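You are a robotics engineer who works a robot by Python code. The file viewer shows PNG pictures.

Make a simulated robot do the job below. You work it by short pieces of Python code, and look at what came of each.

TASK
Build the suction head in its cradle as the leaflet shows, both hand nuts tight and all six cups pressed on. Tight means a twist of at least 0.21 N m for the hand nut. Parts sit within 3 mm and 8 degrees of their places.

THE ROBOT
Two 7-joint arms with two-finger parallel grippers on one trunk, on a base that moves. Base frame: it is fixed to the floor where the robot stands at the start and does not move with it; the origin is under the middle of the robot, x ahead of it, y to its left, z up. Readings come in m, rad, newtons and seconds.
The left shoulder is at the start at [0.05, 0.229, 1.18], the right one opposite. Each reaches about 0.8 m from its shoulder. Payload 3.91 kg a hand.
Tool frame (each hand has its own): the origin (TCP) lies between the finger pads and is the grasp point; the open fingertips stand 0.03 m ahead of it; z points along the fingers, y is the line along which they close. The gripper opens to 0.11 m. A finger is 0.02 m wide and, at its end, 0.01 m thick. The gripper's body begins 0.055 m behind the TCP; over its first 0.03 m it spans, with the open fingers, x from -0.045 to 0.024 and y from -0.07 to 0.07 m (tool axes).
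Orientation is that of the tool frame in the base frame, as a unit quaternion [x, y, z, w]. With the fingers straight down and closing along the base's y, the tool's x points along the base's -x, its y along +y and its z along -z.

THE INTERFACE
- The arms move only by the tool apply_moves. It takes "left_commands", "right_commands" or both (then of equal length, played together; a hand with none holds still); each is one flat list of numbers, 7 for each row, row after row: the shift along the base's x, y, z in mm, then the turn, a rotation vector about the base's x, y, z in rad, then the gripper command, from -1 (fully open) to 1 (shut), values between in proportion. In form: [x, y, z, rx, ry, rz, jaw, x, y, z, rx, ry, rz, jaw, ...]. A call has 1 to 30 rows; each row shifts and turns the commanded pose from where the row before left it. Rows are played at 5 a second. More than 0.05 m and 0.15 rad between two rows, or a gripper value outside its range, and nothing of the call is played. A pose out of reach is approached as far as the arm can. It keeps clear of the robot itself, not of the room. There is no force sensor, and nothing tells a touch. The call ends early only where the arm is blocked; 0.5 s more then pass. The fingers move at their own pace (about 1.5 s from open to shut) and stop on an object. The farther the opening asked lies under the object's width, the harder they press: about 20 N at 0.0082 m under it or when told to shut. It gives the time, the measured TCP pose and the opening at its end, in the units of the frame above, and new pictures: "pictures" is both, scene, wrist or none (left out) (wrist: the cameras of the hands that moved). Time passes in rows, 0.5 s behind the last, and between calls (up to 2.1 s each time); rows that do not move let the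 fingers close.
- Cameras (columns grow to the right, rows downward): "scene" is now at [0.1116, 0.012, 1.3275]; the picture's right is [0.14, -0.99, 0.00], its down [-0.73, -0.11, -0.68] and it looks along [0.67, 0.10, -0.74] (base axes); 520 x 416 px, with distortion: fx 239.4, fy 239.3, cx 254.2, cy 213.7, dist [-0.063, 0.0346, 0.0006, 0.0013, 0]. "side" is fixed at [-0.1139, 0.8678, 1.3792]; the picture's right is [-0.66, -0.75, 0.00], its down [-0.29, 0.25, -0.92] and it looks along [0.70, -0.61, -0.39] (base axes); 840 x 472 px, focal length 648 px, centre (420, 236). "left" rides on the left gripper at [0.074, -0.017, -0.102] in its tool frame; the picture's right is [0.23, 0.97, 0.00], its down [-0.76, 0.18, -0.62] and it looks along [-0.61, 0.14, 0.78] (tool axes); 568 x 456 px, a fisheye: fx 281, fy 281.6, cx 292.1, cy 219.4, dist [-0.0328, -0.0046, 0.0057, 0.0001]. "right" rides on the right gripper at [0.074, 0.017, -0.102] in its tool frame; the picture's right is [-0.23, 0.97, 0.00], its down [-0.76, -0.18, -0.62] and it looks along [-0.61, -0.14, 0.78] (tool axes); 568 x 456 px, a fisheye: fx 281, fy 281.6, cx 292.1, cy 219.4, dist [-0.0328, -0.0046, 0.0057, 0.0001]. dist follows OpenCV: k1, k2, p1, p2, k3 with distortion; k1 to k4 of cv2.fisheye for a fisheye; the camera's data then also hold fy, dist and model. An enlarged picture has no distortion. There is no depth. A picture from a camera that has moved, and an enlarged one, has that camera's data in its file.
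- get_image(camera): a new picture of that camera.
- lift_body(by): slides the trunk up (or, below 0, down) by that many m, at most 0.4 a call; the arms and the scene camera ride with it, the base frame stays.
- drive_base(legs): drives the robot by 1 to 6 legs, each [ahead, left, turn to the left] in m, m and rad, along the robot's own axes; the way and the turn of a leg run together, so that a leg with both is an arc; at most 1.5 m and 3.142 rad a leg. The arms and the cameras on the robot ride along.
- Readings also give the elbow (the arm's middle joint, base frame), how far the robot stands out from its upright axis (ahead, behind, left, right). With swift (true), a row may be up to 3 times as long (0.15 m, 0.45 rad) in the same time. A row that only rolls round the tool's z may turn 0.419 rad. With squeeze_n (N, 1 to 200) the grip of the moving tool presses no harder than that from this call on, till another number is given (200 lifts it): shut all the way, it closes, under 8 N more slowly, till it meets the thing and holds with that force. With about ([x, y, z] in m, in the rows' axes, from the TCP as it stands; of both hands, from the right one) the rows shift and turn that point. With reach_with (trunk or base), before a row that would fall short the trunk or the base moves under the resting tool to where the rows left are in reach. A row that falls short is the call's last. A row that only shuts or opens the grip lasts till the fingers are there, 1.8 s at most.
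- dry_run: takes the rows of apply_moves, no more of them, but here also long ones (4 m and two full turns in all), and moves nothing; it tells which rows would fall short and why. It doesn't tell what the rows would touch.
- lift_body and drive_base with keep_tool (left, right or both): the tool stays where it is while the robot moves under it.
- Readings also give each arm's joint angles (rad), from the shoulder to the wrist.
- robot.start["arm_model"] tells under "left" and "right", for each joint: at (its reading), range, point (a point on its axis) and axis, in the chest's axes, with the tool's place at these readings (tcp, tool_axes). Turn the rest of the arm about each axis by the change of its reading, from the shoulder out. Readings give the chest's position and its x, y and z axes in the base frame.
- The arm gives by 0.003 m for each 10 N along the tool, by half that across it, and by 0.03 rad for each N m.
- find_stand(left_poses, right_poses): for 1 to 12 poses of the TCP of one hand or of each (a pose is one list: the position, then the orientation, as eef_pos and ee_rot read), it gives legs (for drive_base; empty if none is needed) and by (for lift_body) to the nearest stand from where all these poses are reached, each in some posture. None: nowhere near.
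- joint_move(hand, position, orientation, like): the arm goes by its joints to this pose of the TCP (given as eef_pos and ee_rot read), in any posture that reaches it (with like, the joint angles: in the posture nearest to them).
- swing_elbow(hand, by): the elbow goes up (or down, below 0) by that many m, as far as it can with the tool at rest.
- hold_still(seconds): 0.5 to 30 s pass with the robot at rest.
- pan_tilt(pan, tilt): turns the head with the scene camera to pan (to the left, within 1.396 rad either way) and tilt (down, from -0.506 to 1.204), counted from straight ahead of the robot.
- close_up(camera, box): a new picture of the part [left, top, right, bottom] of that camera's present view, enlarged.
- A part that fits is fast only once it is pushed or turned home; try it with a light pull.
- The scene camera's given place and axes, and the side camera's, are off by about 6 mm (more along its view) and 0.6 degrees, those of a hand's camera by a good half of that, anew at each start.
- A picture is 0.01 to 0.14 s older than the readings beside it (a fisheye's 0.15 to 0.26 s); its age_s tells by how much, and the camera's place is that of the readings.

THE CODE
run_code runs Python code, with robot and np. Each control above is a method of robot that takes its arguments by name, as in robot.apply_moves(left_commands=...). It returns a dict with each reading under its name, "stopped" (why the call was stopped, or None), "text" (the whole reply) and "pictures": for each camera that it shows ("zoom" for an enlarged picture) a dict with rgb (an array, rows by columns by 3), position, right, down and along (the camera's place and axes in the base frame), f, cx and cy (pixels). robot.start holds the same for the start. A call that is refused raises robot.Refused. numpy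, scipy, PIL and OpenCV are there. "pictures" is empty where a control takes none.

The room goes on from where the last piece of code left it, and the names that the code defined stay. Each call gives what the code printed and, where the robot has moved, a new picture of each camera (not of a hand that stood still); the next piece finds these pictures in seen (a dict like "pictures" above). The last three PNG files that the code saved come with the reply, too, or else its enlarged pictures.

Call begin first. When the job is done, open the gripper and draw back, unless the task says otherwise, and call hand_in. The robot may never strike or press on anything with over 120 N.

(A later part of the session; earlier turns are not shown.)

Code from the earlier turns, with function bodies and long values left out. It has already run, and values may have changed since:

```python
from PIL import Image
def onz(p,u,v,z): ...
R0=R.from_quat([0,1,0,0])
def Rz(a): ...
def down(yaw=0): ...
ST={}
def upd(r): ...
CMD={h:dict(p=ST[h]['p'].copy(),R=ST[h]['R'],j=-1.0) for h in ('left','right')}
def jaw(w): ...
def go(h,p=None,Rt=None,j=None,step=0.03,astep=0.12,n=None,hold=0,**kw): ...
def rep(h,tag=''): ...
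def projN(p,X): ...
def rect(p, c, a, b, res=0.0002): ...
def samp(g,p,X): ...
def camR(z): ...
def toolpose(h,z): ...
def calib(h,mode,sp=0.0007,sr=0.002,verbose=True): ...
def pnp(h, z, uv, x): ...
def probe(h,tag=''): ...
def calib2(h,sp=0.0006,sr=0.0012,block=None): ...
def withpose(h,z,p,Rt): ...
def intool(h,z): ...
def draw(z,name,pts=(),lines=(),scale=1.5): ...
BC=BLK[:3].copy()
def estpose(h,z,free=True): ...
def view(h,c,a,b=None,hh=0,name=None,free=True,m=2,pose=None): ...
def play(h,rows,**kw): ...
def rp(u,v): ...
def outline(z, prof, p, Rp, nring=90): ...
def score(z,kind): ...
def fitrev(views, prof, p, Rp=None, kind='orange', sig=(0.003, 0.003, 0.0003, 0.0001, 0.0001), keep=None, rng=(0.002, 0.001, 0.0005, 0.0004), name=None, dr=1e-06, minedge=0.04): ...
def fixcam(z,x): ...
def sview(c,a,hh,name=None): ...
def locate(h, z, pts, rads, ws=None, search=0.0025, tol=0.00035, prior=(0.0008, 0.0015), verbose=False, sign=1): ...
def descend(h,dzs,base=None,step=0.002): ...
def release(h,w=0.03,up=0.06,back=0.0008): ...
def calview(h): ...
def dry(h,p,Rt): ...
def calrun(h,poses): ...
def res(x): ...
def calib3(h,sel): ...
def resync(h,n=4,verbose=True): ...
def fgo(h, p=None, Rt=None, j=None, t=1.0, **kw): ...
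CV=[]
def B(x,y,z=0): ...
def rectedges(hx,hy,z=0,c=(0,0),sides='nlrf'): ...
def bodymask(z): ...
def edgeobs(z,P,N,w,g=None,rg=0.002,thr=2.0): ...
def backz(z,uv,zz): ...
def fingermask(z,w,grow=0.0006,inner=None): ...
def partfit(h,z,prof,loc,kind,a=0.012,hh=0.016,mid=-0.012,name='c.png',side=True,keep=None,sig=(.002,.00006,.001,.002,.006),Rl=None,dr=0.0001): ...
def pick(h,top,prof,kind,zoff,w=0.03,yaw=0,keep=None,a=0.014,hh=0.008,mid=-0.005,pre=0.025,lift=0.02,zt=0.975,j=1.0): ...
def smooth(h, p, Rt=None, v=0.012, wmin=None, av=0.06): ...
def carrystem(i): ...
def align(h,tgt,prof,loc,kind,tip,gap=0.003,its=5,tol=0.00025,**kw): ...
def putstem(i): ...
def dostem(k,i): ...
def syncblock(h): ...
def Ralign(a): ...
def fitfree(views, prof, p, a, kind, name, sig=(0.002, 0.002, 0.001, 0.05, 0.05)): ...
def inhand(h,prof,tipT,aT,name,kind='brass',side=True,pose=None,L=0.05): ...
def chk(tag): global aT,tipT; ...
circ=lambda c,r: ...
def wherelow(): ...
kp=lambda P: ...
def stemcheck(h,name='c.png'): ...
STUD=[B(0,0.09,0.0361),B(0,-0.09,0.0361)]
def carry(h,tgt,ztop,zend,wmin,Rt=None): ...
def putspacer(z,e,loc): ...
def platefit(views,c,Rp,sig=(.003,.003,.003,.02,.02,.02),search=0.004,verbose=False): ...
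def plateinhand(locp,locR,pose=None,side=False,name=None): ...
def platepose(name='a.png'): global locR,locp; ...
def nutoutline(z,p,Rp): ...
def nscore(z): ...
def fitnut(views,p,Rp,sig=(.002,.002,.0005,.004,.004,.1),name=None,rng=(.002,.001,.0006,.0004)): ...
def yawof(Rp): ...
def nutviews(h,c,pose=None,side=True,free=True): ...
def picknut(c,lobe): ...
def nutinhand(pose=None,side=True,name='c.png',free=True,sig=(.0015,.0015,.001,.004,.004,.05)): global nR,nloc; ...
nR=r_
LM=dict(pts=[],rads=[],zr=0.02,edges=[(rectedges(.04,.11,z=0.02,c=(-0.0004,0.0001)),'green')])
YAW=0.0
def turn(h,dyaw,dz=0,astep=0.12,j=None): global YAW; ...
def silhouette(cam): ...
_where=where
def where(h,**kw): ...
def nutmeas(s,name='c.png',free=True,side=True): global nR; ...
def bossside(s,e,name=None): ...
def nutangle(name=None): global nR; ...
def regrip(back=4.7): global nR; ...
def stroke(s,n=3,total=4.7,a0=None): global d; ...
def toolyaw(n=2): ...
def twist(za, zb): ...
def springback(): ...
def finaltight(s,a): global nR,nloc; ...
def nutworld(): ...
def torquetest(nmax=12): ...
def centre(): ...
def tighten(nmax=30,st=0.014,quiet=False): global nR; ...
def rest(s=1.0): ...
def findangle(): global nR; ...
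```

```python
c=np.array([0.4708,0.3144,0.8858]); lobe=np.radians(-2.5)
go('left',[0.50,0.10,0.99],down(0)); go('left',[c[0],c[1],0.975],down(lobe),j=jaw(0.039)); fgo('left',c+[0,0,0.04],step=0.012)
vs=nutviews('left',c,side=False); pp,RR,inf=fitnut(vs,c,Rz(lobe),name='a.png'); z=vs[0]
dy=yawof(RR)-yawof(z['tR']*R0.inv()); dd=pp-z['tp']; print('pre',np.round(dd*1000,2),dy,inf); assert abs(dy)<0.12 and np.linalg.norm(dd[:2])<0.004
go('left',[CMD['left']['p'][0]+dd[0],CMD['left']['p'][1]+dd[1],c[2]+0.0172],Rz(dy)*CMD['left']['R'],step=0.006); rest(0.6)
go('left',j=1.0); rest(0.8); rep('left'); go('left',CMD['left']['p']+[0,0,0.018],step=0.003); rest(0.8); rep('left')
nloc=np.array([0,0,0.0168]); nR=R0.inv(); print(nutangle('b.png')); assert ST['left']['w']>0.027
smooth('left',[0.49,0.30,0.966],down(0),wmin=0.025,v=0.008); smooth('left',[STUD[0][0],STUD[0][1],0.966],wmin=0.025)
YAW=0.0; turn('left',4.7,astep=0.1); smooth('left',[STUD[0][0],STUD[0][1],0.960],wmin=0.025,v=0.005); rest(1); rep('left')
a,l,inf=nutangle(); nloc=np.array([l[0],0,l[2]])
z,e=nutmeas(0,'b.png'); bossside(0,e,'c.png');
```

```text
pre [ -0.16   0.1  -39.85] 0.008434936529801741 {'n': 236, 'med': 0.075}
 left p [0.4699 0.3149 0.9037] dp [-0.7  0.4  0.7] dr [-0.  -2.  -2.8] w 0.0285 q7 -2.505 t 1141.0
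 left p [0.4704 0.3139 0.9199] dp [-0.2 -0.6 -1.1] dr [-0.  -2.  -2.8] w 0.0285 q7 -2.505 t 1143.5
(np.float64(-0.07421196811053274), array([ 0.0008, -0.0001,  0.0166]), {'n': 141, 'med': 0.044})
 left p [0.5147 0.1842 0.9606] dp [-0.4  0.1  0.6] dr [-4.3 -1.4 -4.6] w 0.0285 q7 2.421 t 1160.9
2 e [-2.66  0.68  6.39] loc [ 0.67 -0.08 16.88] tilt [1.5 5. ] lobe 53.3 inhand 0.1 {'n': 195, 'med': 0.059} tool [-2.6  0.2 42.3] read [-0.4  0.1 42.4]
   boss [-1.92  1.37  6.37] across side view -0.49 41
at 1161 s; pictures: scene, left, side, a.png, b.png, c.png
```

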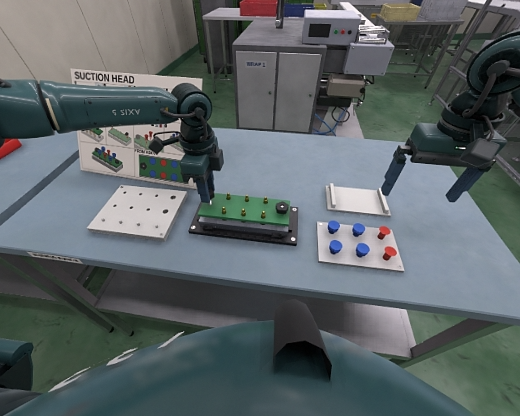

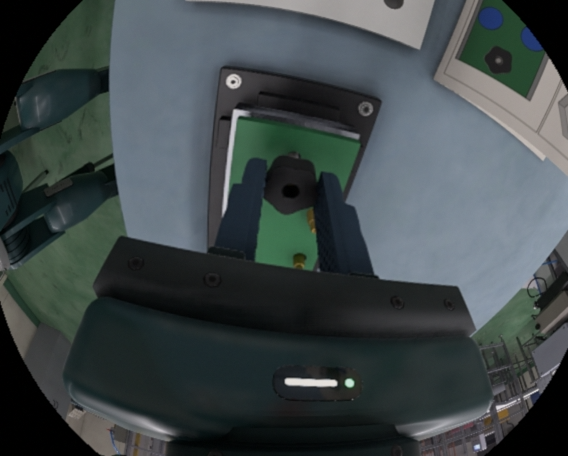

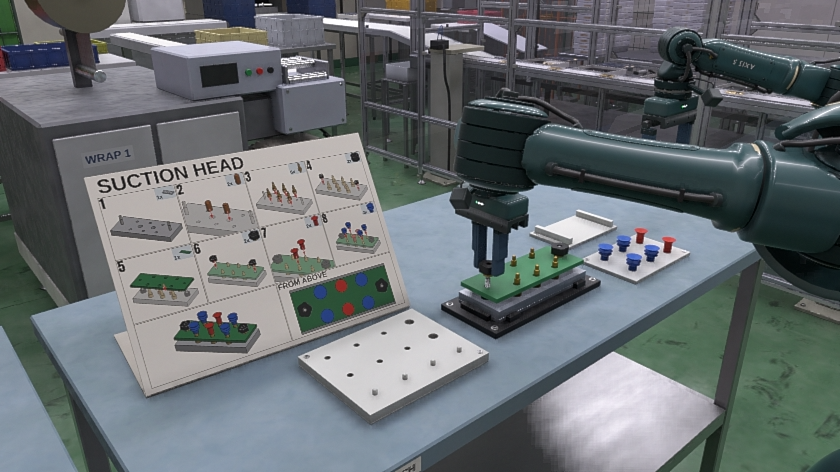

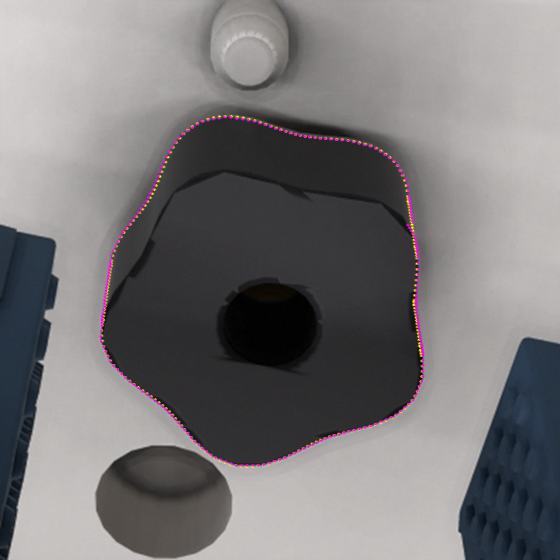

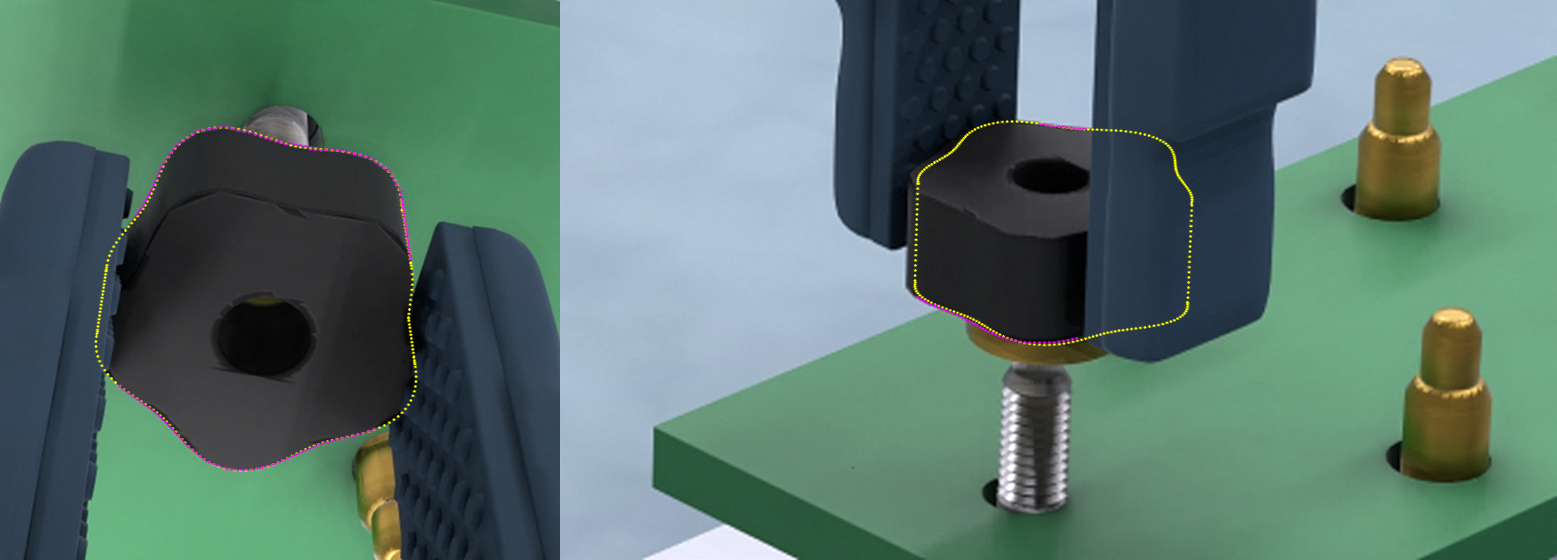

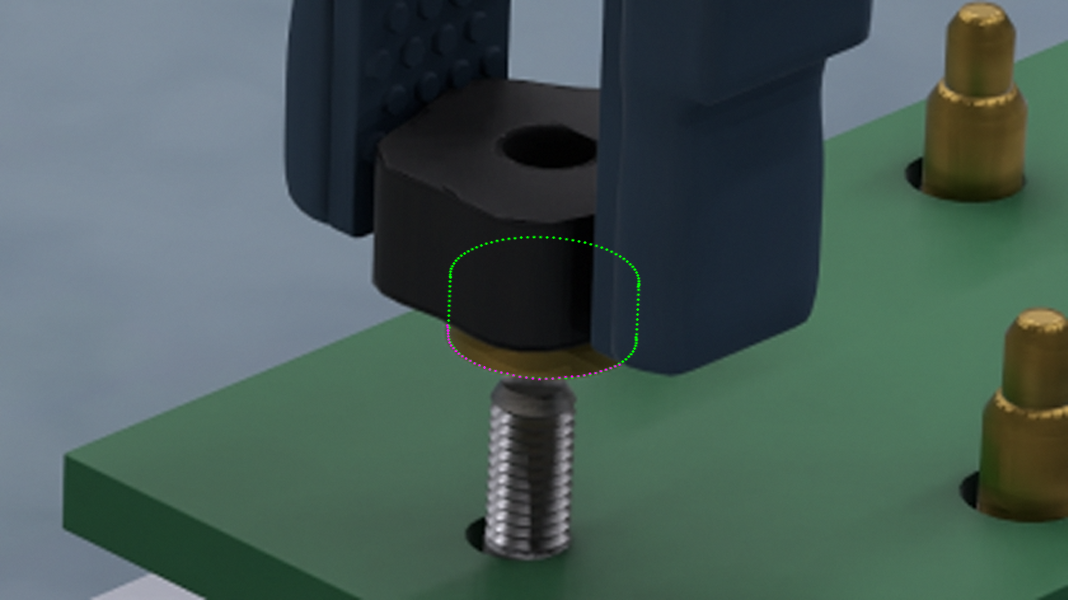

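```python
_wherep=where
def whereblock(h,**kw):
    LM['edges']=[(rectedges(.045,.11,sides='nl'),None)]; LM['zr']=0.0
    try: return _where(h,**kw)
    finally: LM['zr']=0.02
where=whereblock
z,n=where('left',verbose=True,name='a.png')
z,e=nutmeas(0,'b.png'); bossside(0,e)
zb=view('left',STUD[0]-[0,0,0.008],0.014,0.014,0.012,pose=(z['tp'],z['tR']))
draw(zb,'c.png',lines=[circ(STUD[0]-[0,0,0.0161],0.004),circ(STUD[0]-[0,0,0.012],0.004)],scale=1)
```

```text
where: edge pts 55 d [-1.16  0.53 -0.01  0.11  0.46  0.22] med 0.12
2 e [-1.19  0.68  6.12] loc [ 0.42 -0.08 17.31] tilt [0.6 5.3] lobe 53.2 inhand 0.1 {'n': 207, 'med': 0.081} tool [-1.1  0.4 42.4] read [-0.4  0.1 42.4]
   boss [-1.19  0.69  5.88] across side view -0.41 41
at 1161 s; pictures: a.png, b.png, c.png
```

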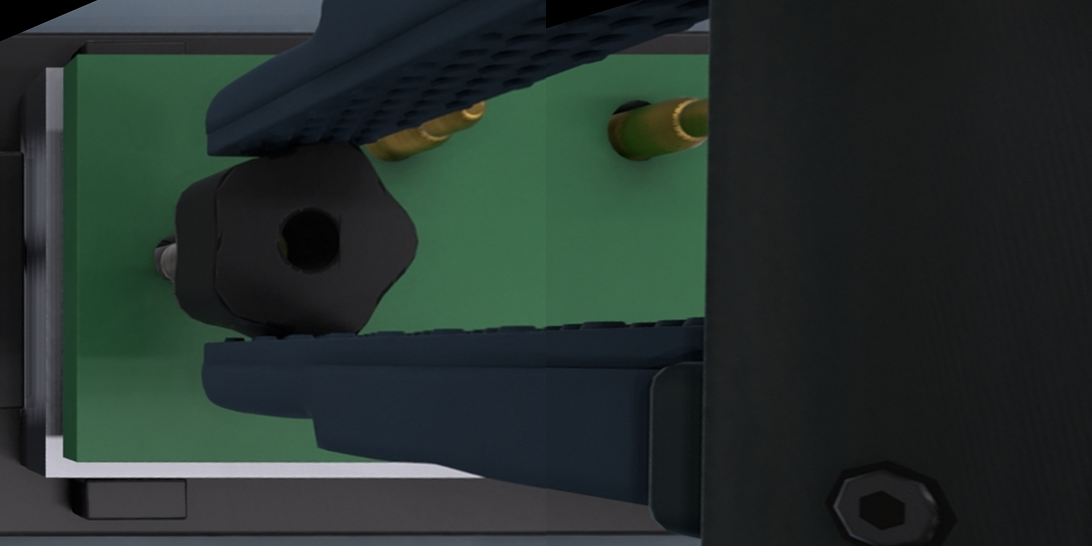

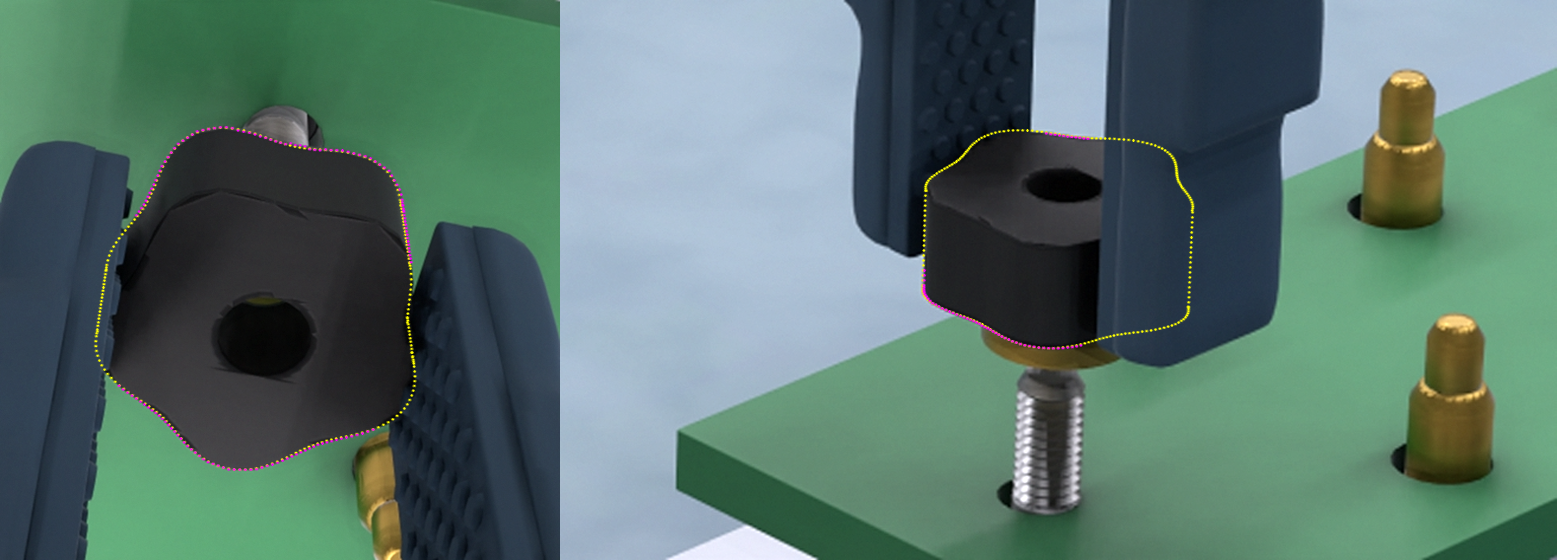

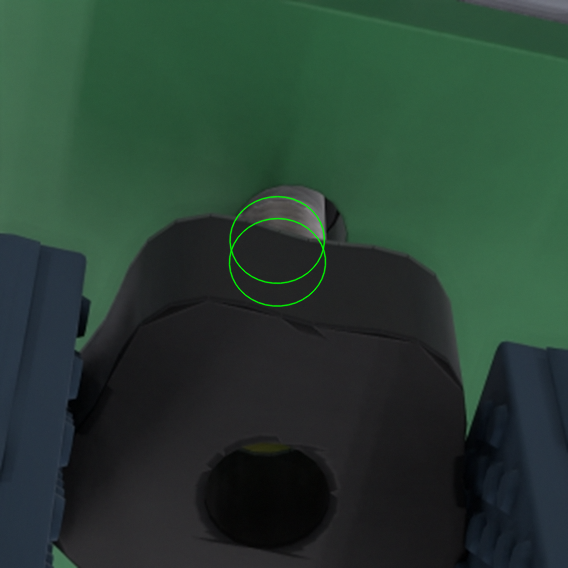

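```python
for it in range(3):
    go('left',CMD['left']['p']-[e[0],e[1],e[2]-0.003]); rest(1); z,e=nutmeas(0,'b.png'); d=bossside(0,e)
    if np.linalg.norm(e[:2])<0.0005: break
assert np.linalg.norm(e[:2])<0.0008
zc0=CMD['left']['p'][2]-d[2]; exy=e[:2].copy()
for dz in(0.004,0.003,0.003,0.003,0.0015,0.0015,0.0015):
    go('left',CMD['left']['p']-[0,0,dz],step=0.0015); rest(0.8)
    want=CMD['left']['p'][2]-zc0; print('asked',round(want*1000,1),'read',np.round((ST['left']['p']-STUD[0]-[0,0,0.036])*1000,1))
    d=bossside(0,np.array([0,0,max(want+0.0005,d[2]-dz+0.0005)]),'c.png')
    if d[2]-want>0.0012: print('stopped'); break
```

```text
2 e [-0.1  -0.06  3.03] loc [ 0.64 -0.09 16.86] tilt [1.  3.7] lobe 53.2 inhand 0.1 {'n': 206, 'med': 0.048} tool [ 0.  -0.6 38.9] read [ 1.6 -0.8 39.2]
   boss [-0.13 -0.09  2.8 ] across side view -0.15 41
asked -1.2 read [ 1.1 -1.  -0.3]
   boss [-0.01 -0.   -1.11] across side view -0.01 39
asked -4.2 read [ 0.7 -1.3 -4.9]
   boss [ 0.05  0.06 -4.7 ] across side view 0.08 40
asked -7.2 read [ 1.4 -0.7 -6.9]
   boss [-0.    0.01 -7.65] across side view 0.01 39
asked -10.2 read [  0.4  -0.5 -10.1]
   boss [  0.11   0.13 -11.07] across side view 0.17 40
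asked -11.7 read [  0.3  -0.5 -10.1]
   boss [  0.1    0.09 -11.09] across side view 0.14 40
asked -13.2 read [  0.3  -0.5 -10.1]
   boss [  0.08   0.06 -11.09] across side view 0.1 40
stopped
at 1172 s; pictures: scene, left, side, b.png, c.png
```

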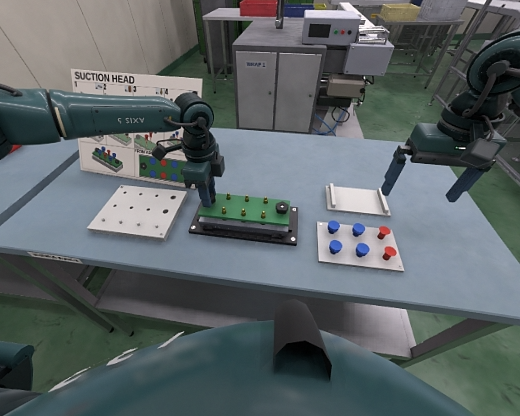

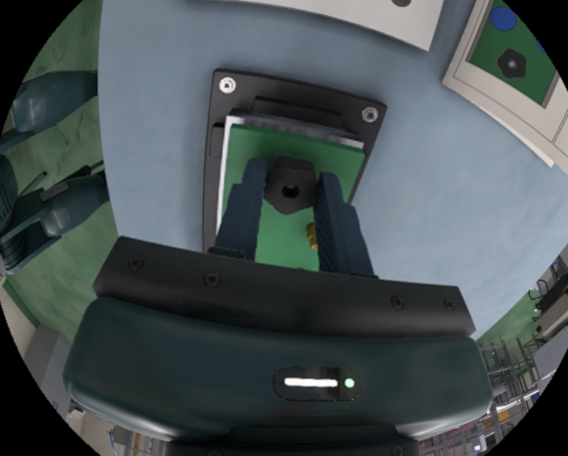

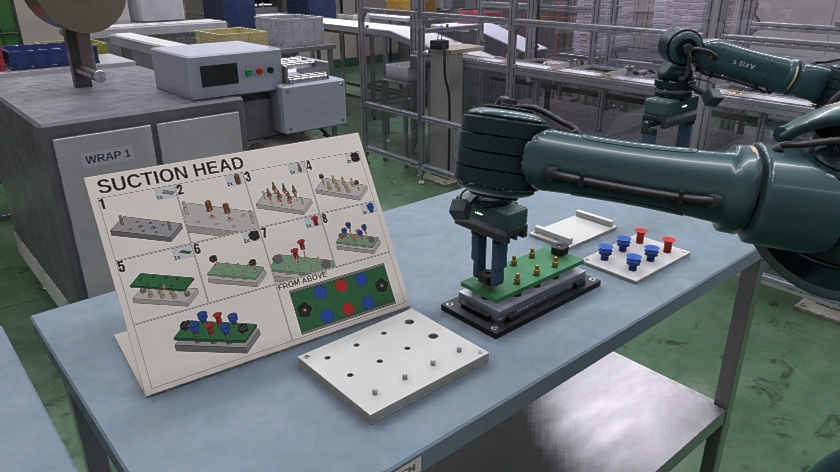

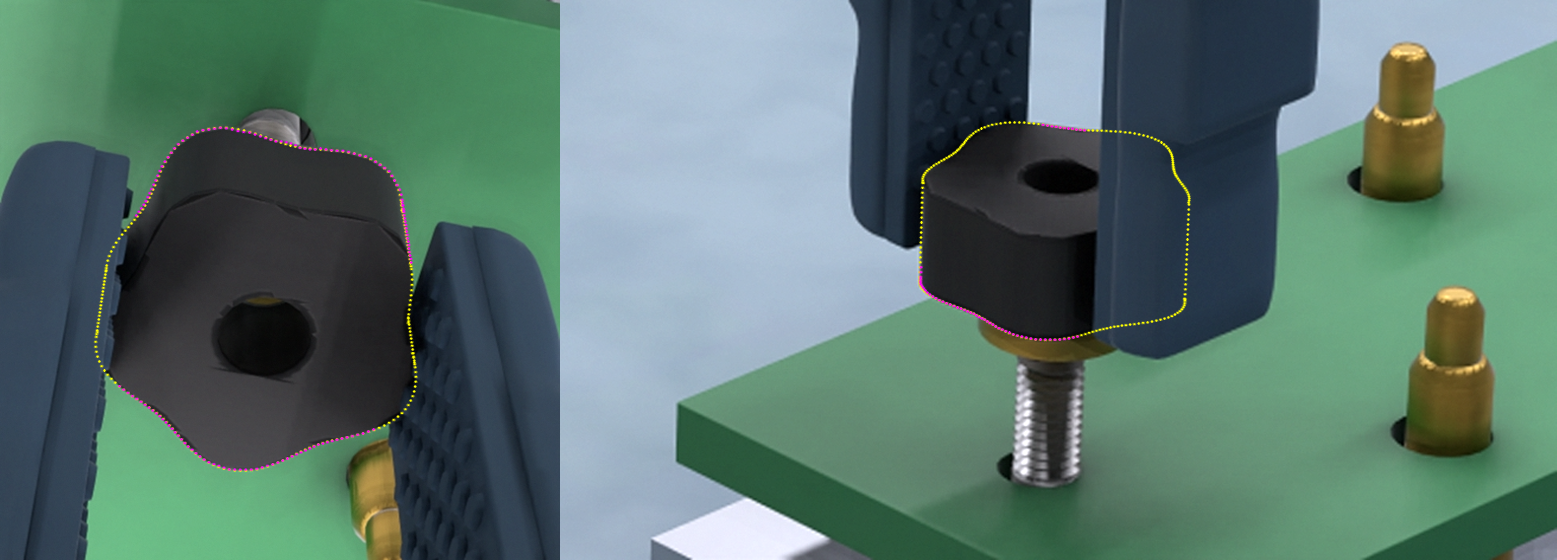

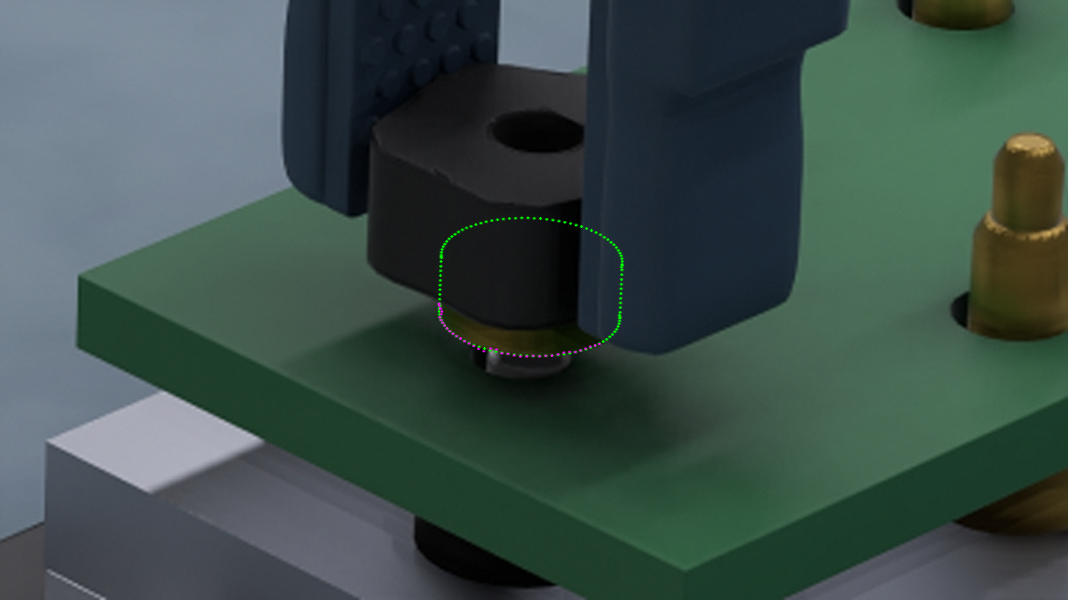

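```python
def stroke(s,n=2,total=4.398,a0=None):
    global d
    for k in range(n):
        turn('left',-total/n,astep=0.1); rest(0.7); a,l,inf=nutangle('b.png'); sl=(a-a0+180)%360-180
        d=bossside(s,np.array([0,0,d[2]-0.0002*total/n]),'c.png'); print('yaw',round(YAW,2),'slip',round(sl,1),np.round(l*1000,1),ST['left']['w'])
        if abs(sl)>3: return False
    return True
def regrip(back=4.398):
    global nR
    go('left',j=jaw(0.041)); rest(0.5); turn('left',back,astep=0.14); rest(0.7); nR=R0.inv()*Rz(yawof(R0*nR)-back)
    a,l=centre(); go('left',j=1.0); rest(0.6); a,l,inf=nutangle('b.png'); print('regrip',round(a%36,1),np.round(l*1000,1),ST['left']['w']); return a
nloc=np.array([0.0003,0,0.0168]); a0=nutangle()[0]; d0=d[2]
ok=stroke(0,a0=a0); assert ok and d0-d[2]>0.0005
while ok and d[2]>-0.0151:
    a0=regrip(); ok=stroke(0,a0=a0)
```

```text
boss [ -0.    -0.01 -11.53] across side view -0.01 51
yaw 2.5 slip 0.1 [ 0.6 -0.1 16.9] 0.0285
   boss [ -0.13  -0.12 -11.89] across side view -0.18 21
yaw 0.3 slip 0.2 [ 0.4 -0.1 17.2] 0.0285
regrip 0.7 [ 0.2 -0.  16.3] 0.0285
   boss [ -0.08  -0.07 -12.39] across side view -0.11 43
yaw 2.5 slip -0.1 [ 0.4 -0.  16. ] 0.0285
   boss [ -0.02  -0.02 -12.89] across side view -0.03 23
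yaw 0.3 slip -0.1 [ 0.2 -0.  16.2] 0.0285
regrip 0.8 [ 0.4 -0.  16.7] 0.0287
   boss [  0.02   0.03 -13.3 ] across side view 0.03 50
yaw 2.5 slip 0.1 [ 0.6 -0.1 16.5] 0.0287
   boss [ -0.17  -0.15 -13.73] across side view -0.23 20
yaw 0.3 slip 0.1 [ 0.4 -0.  16.7] 0.0287
regrip 1.0 [ 0.7 -0.1 17.1] 0.0285
   boss [ -0.14  -0.12 -14.17] across side view -0.19 44
yaw 2.5 slip -0.2 [ 0.8 -0.1 17. ] 0.0285
   boss [ -0.17  -0.15 -14.55] across side view -0.23 25
yaw 0.3 slip -0.2 [ 0.7 -0.1 17. ] 0.0285
regrip 1.2 [ 0.5 -0.  17.3] 0.0287
   boss [ -0.08  -0.06 -15.  ] across side view -0.1 50
yaw 2.5 slip 0.0 [ 0.5 -0.1 17.2] 0.0287
   boss [ -0.02  -0.02 -15.29] across side view -0.03 20
yaw 0.3 slip 0.3 [ 0.4 -0.1 17.3] 0.0287
at 1272 s; pictures: scene, left, side, b.png, c.png
```

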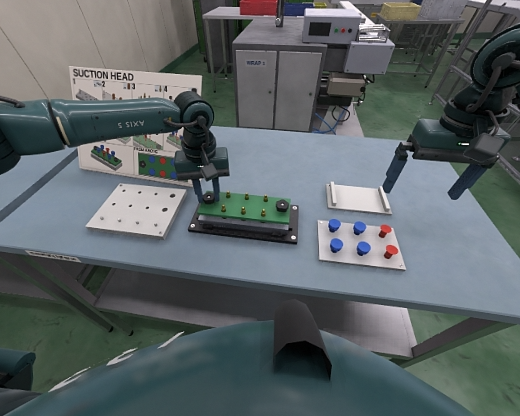

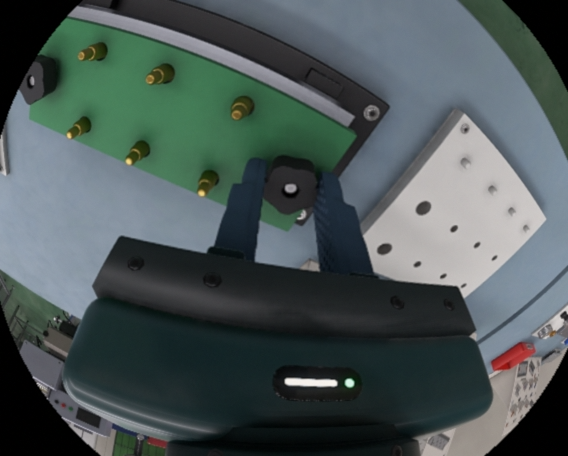

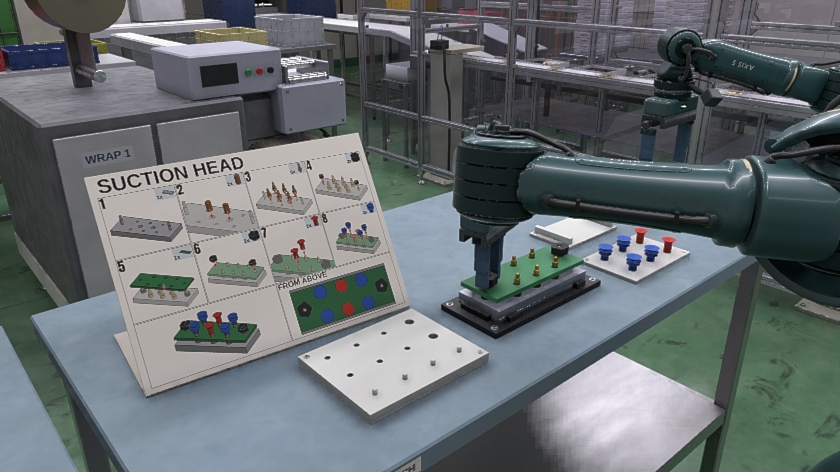

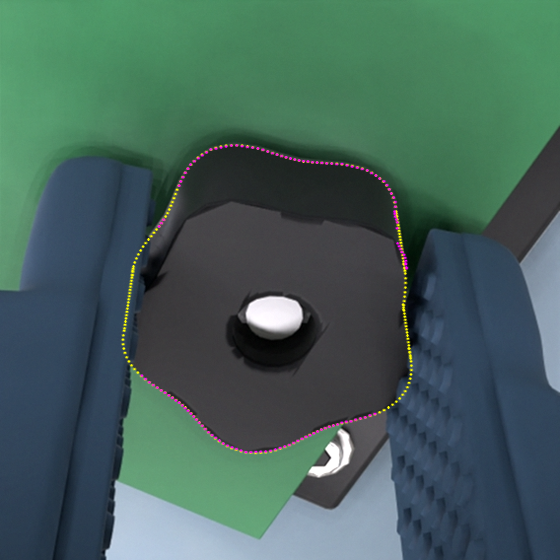

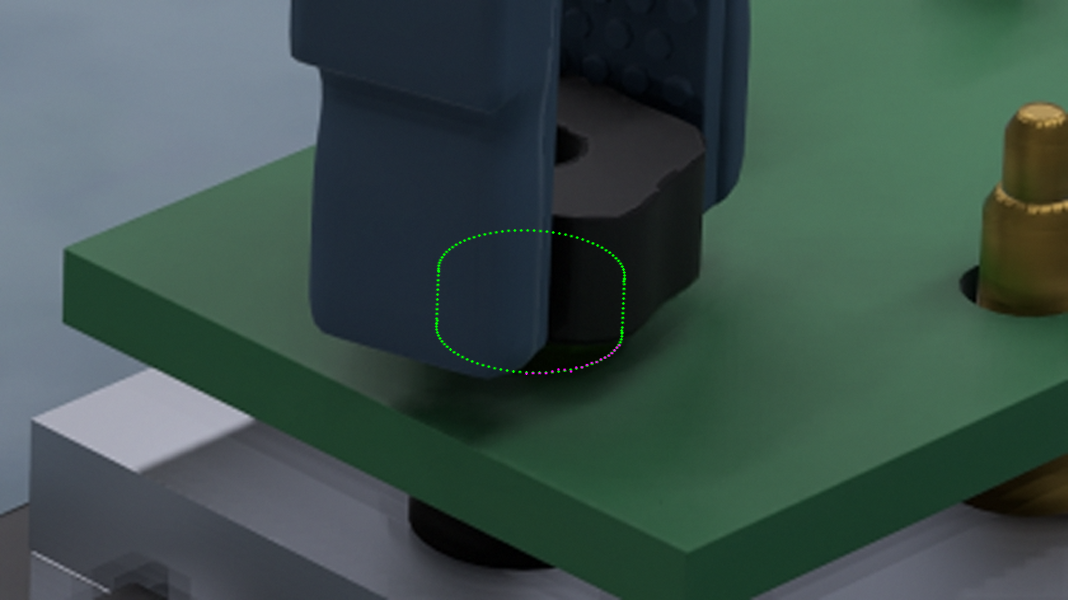

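```python
done=False
for rnd in range(3):
    a0=regrip(np.pi/5*round((4.7-YAW)/(np.pi/5)-0.3)); log=[]
    while YAW>0.35:
        turn('left',-0.25,astep=0.085); rest(0.6); a,l,inf=nutangle(); sl=(a-a0+180)%360-180; log.append(round(float(sl),1))
        if sl>2: done=True; break
    print('slips',log,'yaw',round(YAW,2)); d=bossside(0,np.array([0,0,-0.0159]),'c.png')
    if done: break
go('left',j=jaw(0.041)); rest(0.8)
if done:
    for i in range(6):
        if tighten()<0.5: break
nutangle('b.png'); d=bossside(0,np.array([0,0,-0.016]),'c.png')
```

```text
regrip 1.3 [ 0.3 -0.1 17.8] 0.0285
slips [-0.0, -0.1, -0.1, -0.2, -0.1, -0.0, -0.0, -0.1, -0.2, -0.1, -0.0, -0.0, -0.1, -0.1, 0.0, -0.1, 0.0, 0.0] yaw 0.2
   boss [ -0.15  -0.13 -15.99] across side view -0.19 27
regrip 1.0 [ 0.  -0.1 17.9] 0.0289
slips [0.2, 0.9, 6.8] yaw 3.85
   boss [  0.    0.  -15.9] across side view 0.0 0
grip 35.8 [-0.1  0.2 17.2] 0.0288 dq7 0
(lag mrad, nut deg, slip deg) [(10.0, -0.2, 0.0), (8.0, -0.9, 0.2), (7.0, -1.7, 0.3), (9.0, -2.5, 0.2), (7.0, -3.2, 0.4), (7.0, -3.8, 0.6), (5.0, -4.6, 0.7), (5.0, -5.3, 0.8), (5.0, -5.9, 1.0), (5.0, -6.7, 1.0), (4.0, -7.4, 1.2), (5.0, -8.1, 1.2), (5.0, -8.8, 1.3), (5.0, -9.6, 1.4), (5.0, -10.2, 1.5), (6.0, -10.8, 1.6), (11.0, -11.3, 1.7), (13.0, -11.8, 1.9), (9.0, -12.4, 2.3), (14.0, -12.8, 2.4), (9.0, -13.8, 2.6), (0.0, -14.7, 3.0), (4.0, -15.0, 3.2), (8.0, -15.5, 3.2), (8.0, -15.9, 3.7), (8.0, -16.6, 3.8), (6.0, -17.2, 4.2), (11.0, -17.5, 4.4), (9.0, -17.8, 5.0), (8.0, -18.5, 5.1)]
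spring-back 7 mrad; rest offset 1 ; nut advanced 18.5 deg
grip 0.3 [ 0.3  0.2 17.5] 0.0287 dq7 0
(lag mrad, nut deg, slip deg) [(10.0, -0.2, 0.0), (10.0, -0.7, 0.3), (12.0, -1.2, 0.5), (7.0, -1.8, 1.0), (12.0, -2.2, 1.1), (9.0, -2.7, 1.6), (12.0, -3.3, 1.6), (7.0, -4.0, 2.0), (12.0, -4.5, 2.0), (9.0, -5.0, 2.5), (11.0, -5.5, 2.7), (11.0, -6.2, 2.8), (14.0, -6.5, 3.1), (7.0, -7.1, 3.7), (14.0, -7.2, 4.0), (11.0, -7.7, 4.5), (13.0, -8.2, 4.7), (14.0, -8.6, 5.0)]
spring-back 10 mrad; rest offset 4 ; nut advanced 8.9 deg
grip 0.1 [ 0.7  0.2 17.2] 0.0289 dq7 0
(lag mrad, nut deg, slip deg) [(5.0, -0.4, 0.1), (3.0, -1.0, 0.4), (5.0, -1.6, 0.5), (5.0, -2.2, 0.7), (7.0, -2.6, 1.0), (2.0, -3.2, 1.5), (7.0, -3.7, 1.6), (2.0, -4.4, 1.9), (7.0, -4.8, 2.0), (4.0, -5.5, 2.3), (5.0, -6.2, 2.4), (4.0, -6.5, 2.9), (9.0, -6.5, 3.4), (9.0, -6.5, 4.2), (7.0, -6.4, 5.2)]
spring-back 10 mrad; rest offset -3 ; nut advanced 6.5 deg
grip 0.2 [-0.1 -0.2 17.2] 0.0288 dq7 0
(lag mrad, nut deg, slip deg) [(11.0, 0.0, 0.2), (11.0, -0.1, 0.9), (14.0, 0.1, 1.7), (7.0, -0.4, 2.4), (5.0, -0.5, 3.2), (5.0, -0.5, 4.0), (2.0, -0.6, 4.9), (7.0, -0.5, 5.5)]
spring-back 15 mrad; rest offset -8 ; nut advanced 0.4 deg
   boss [  0.3    0.27 -16.26] across side view 0.4 31
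at 1426 s; pictures: scene, left, side, b.png, c.png
```

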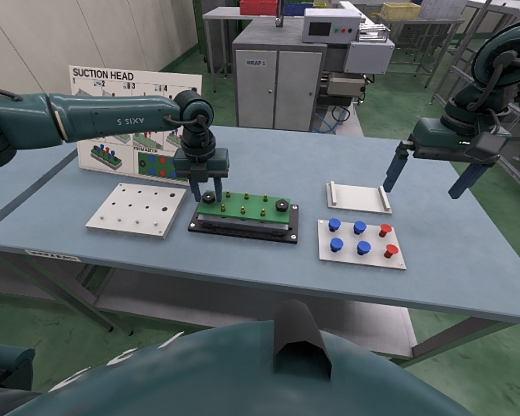

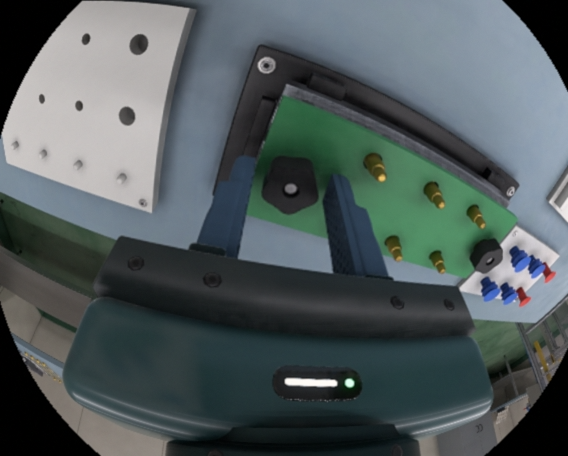

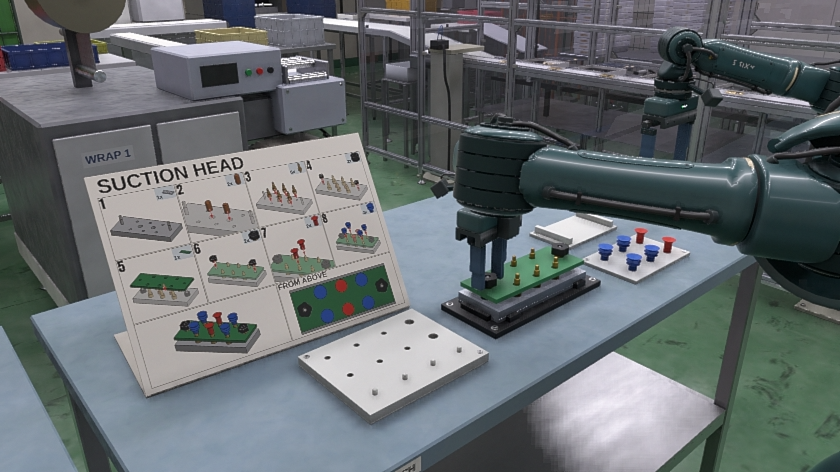

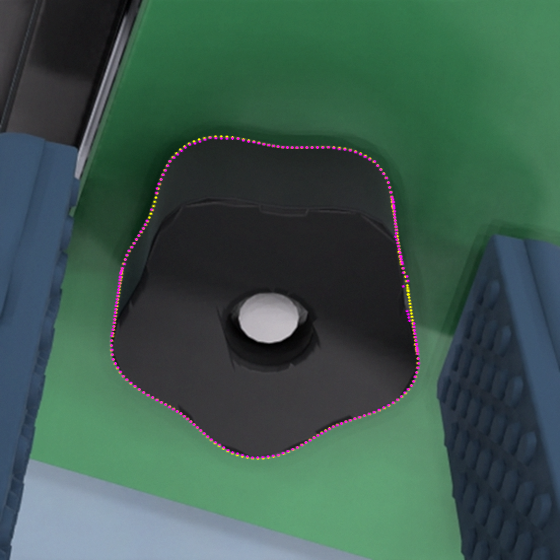

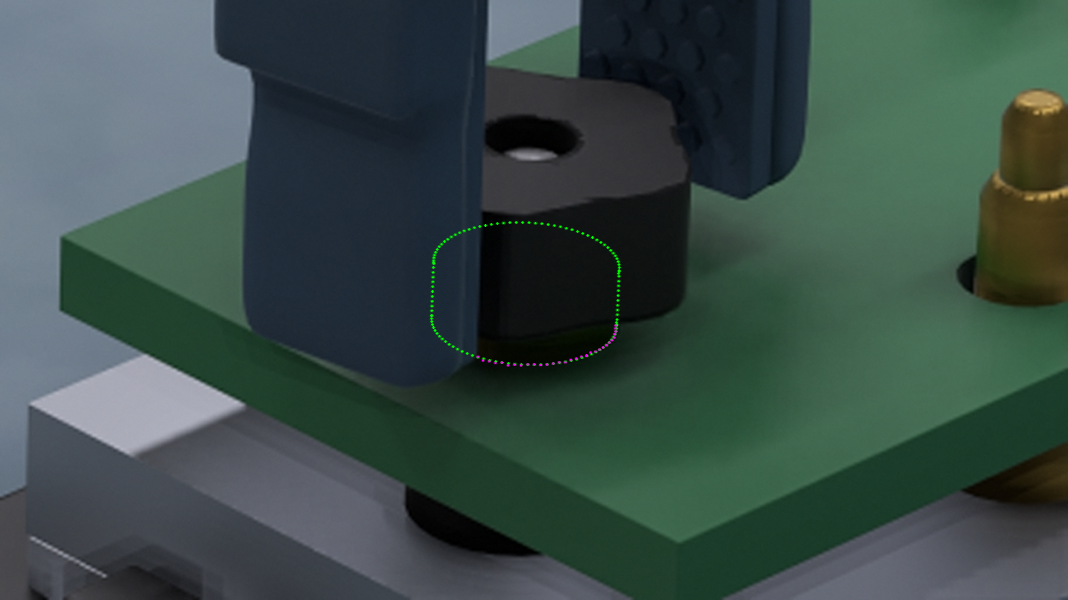

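```python
go('left',CMD['left']['p']+[0,0,0.02],step=0.006); go('left',CMD['left']['p']+[0,0,0.03],step=0.015); rest(0.8); resync('left',4); print(YAW,ST['left']['q'][6])
turn('left',1.3-YAW)
p=STUD[1]+[0,0,-0.0163+0.019+0.0168]; go('left',[p[0],p[1],0.985]); fgo('left',p+[0,0,0.022],down(1.3),step=0.01); YAW=1.3; rep('left')
go('left',p,step=0.005); rest(0.8); nloc=np.array([0,0,0.0168]); findangle(); print(centre())
for i in range(4):
    if tighten()<0.5: break
go('left',CMD['left']['p']+[0,0,0.02],step=0.006); go('left',CMD['left']['p']+[0,0,0.035],step=0.015)
fgo('left',[0.50,0.094,1.0],down(0),j=-1); YAW=0
z,n=where('left',verbose=True); pose=(z['tp'],z['tR'])
zb=view('left',BC+[0,0,.02],0.05,0.118,pose=pose); Image.fromarray(rect(zb,BC+[0,0,.02],0.07,0.13,0.00025)).save('a.png')
sview(BC+[0,0,0.018],0.085,0.02,'c.png');
```

```text
resync [-1.4 -0.7 -0.4] [  0.6   6.5 -15. ]
3.292433977531699 1.0
 left p [0.5158 0.0064 0.9604] dp [0.7 2.3 0.7] dr [ 0.  -0.  -0.2] w 0.0414 q7 -0.756 t 1442.2
angle (2152.3809523809523, np.float64(-4.389296165541448), {'n': 226, 'med': 0.055})
(np.float64(-4.447149216123581), array([ 0.0005, -0.0001,  0.0168]))
grip 0.1 [ 0.1 -0.1 16.5] 0.0285 dq7 0
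(lag mrad, nut deg, slip deg) [(7.0, -0.5, -0.1), (12.0, -0.5, 0.4), (12.0, -0.5, 1.2), (14.0, -0.6, 1.8), (12.0, -0.7, 2.6), (8.0, -0.7, 3.6), (9.0, -0.5, 4.6), (12.0, -0.5, 5.2)]
spring-back 16 mrad; rest offset -4 ; nut advanced 0.4 deg
where: edge pts 129 d [ 0.27  0.29  0.22 -1.71 -0.09  9.06] med 0.13
at 1469 s; pictures: scene, left, side, a.png, c.png
```

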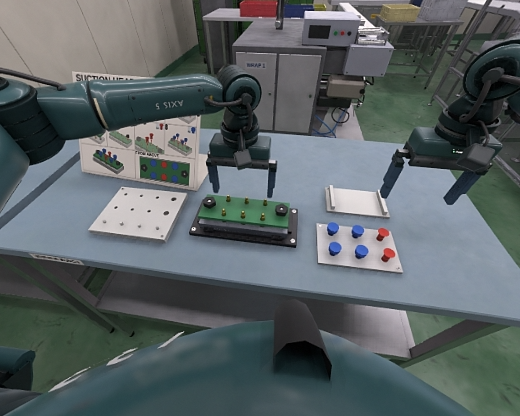

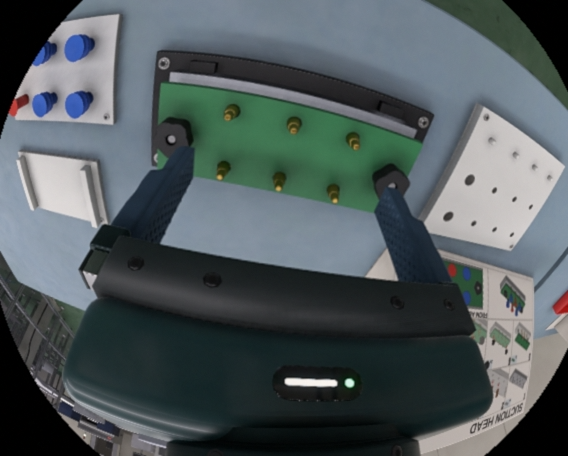

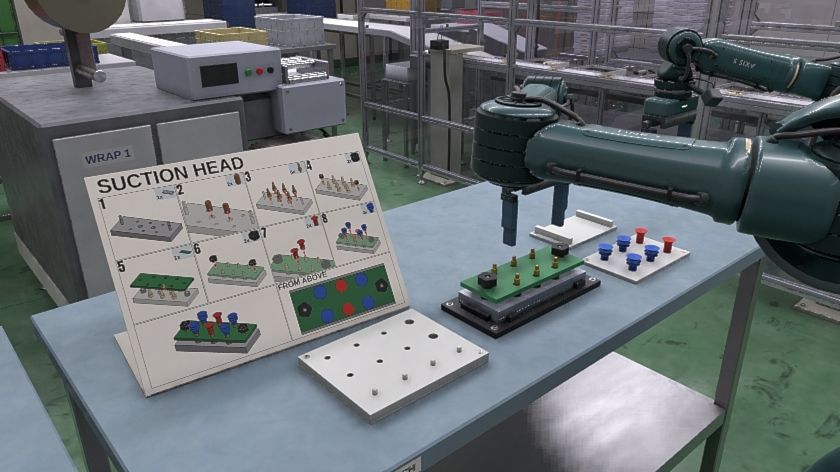

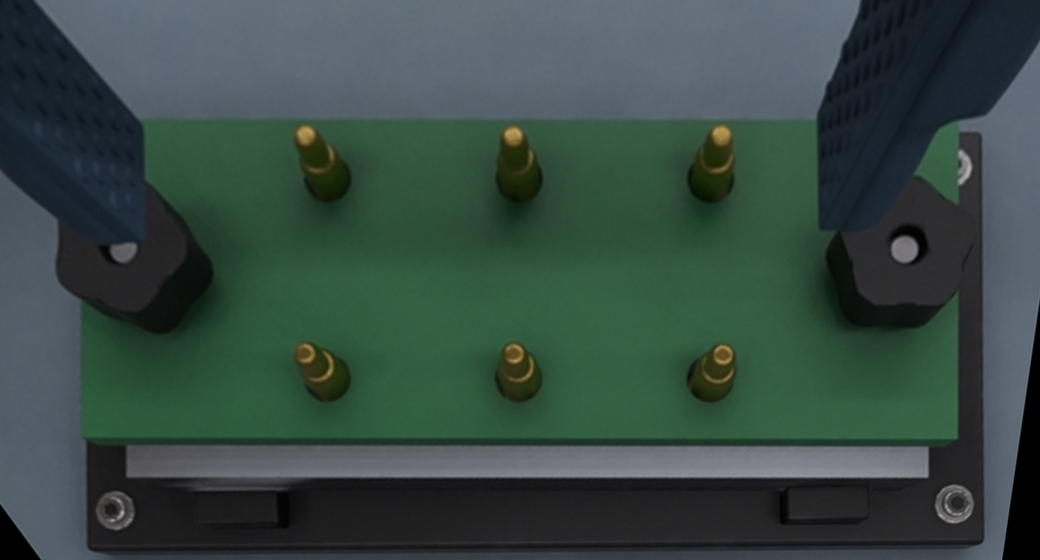

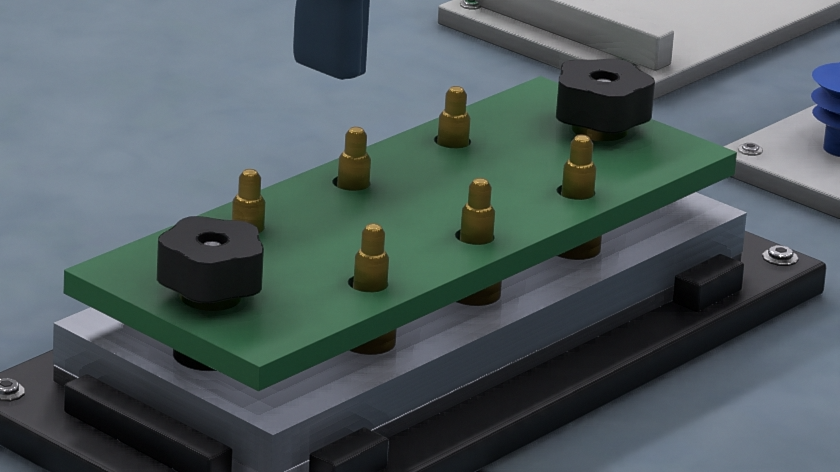

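```python
go('left',[0.44,0.38,1.16],j=jaw(0.03)); rest(1)
def cp(u,v): return np.array([0.57-v*0.00025,-0.04-u*0.00025,0.858])
def tri2(uvs):
    A=np.zeros((3,3));b=np.zeros(3)
    for z,uv in zip(CV,uvs):
        if uv is None: continue
        o=z['position']; dd=cp(*uv)-o; dd/=np.linalg.norm(dd); M=np.eye(3)-np.outer(dd,dd); A+=M; b+=M@o
    return np.linalg.solve(A,b)
for k,uvs in dict(bFL=[(334,222),(383,267),(288,229)],bFM=[(605,222),(654,267),(560,229)],bNL=[(334,493),(381,539),(287,500)],bNM=[(605,493),(653,539),(560,500)],corner=[(200,145),(202,142),(200,141)],corner2=[(200,621),(203,618),(200,618)]).items(): print(k,tri2(uvs))
zc1=sview(np.array([0.475,-0.15,0.873]),0.035,0.018,'a.png'); zc2=sview(np.array([0.475,-0.243,0.873]),0.028,0.018,'b.png')
qd=list(down(0).as_quat())
poses=[[0.5405,0.143,0.93]+qd,[0.5405,0.143,1.0]+qd,[0.445,-0.245,0.89]+qd,[0.505,-0.245,0.89]+qd,[0.49,0.046,0.93]+qd]
print(robot.find_stand(right_poses=[[float(x) for x in p] for p in poses])['text'])
sc=robot.get_image(camera='scene')['pictures']['scene']; print('table edge',onz(sc,30,254,0.85),onz(sc,260,283,0.85),onz(sc,500,316,0.85)); print(rest(0.5)['text'])
```

```text
bFL [ 0.5047 -0.1249  0.8856]
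bFM [ 0.5047 -0.1847  0.8854]
bNL [ 0.4449 -0.1247  0.8856]
bNM [ 0.4449 -0.1846  0.8853]
corner [ 0.5343 -0.0902  0.8582]
corner2 [ 0.4153 -0.0904  0.8585]
legs: [[0.0, 0.15, 0.0], [0.0, 0.0, 0.262]]
by: 0.0
table edge [0.3401 0.5988 0.85  ] [0.3499 0.0339 0.85  ] [ 0.3465 -0.4498  0.85  ]
t: 1473.4
left_eef_pos: [0.4398, 0.3801, 1.1605]
left_ee_rot: [0.0, 1.0, 0.002, -0.002]
left_gripper_width: 0.0295
left_joint angles: [1.89, 1.131, -1.466, 1.616, -1.408, 1.962, -2.616]
left_elbow: [0.1929, 0.4998, 1.2362]
right_eef_pos: [0.4808, -0.2492, 1.0509]
right_ee_rot: [-0.001, 1.0, -0.001, -0.001]
right_gripper_width: 0.1097
right_joint angles: [1.475, 0.848, -1.269, 1.689, -1.607, 1.808, -2.313]
right_elbow: [0.2685, -0.4472, 1.1697]
trunk travel left (down, up): [-0.403, 0.1]
robot x, y, heading: [0.0026, 0.0007, 0.001]
stands out: [0.529, 0.295, 0.562, 0.518]
chest position: [0.0013, 0.0005, 1.1861]
chest axes: [[1.0, 0.0, 0.0], [0.0, 1.0, 0.0], [0.0, 0.0, 1.0]]
head pan, tilt: [0.143, 0.829]
at 1473 s; pictures: scene, left, side, a.png, b.png
```

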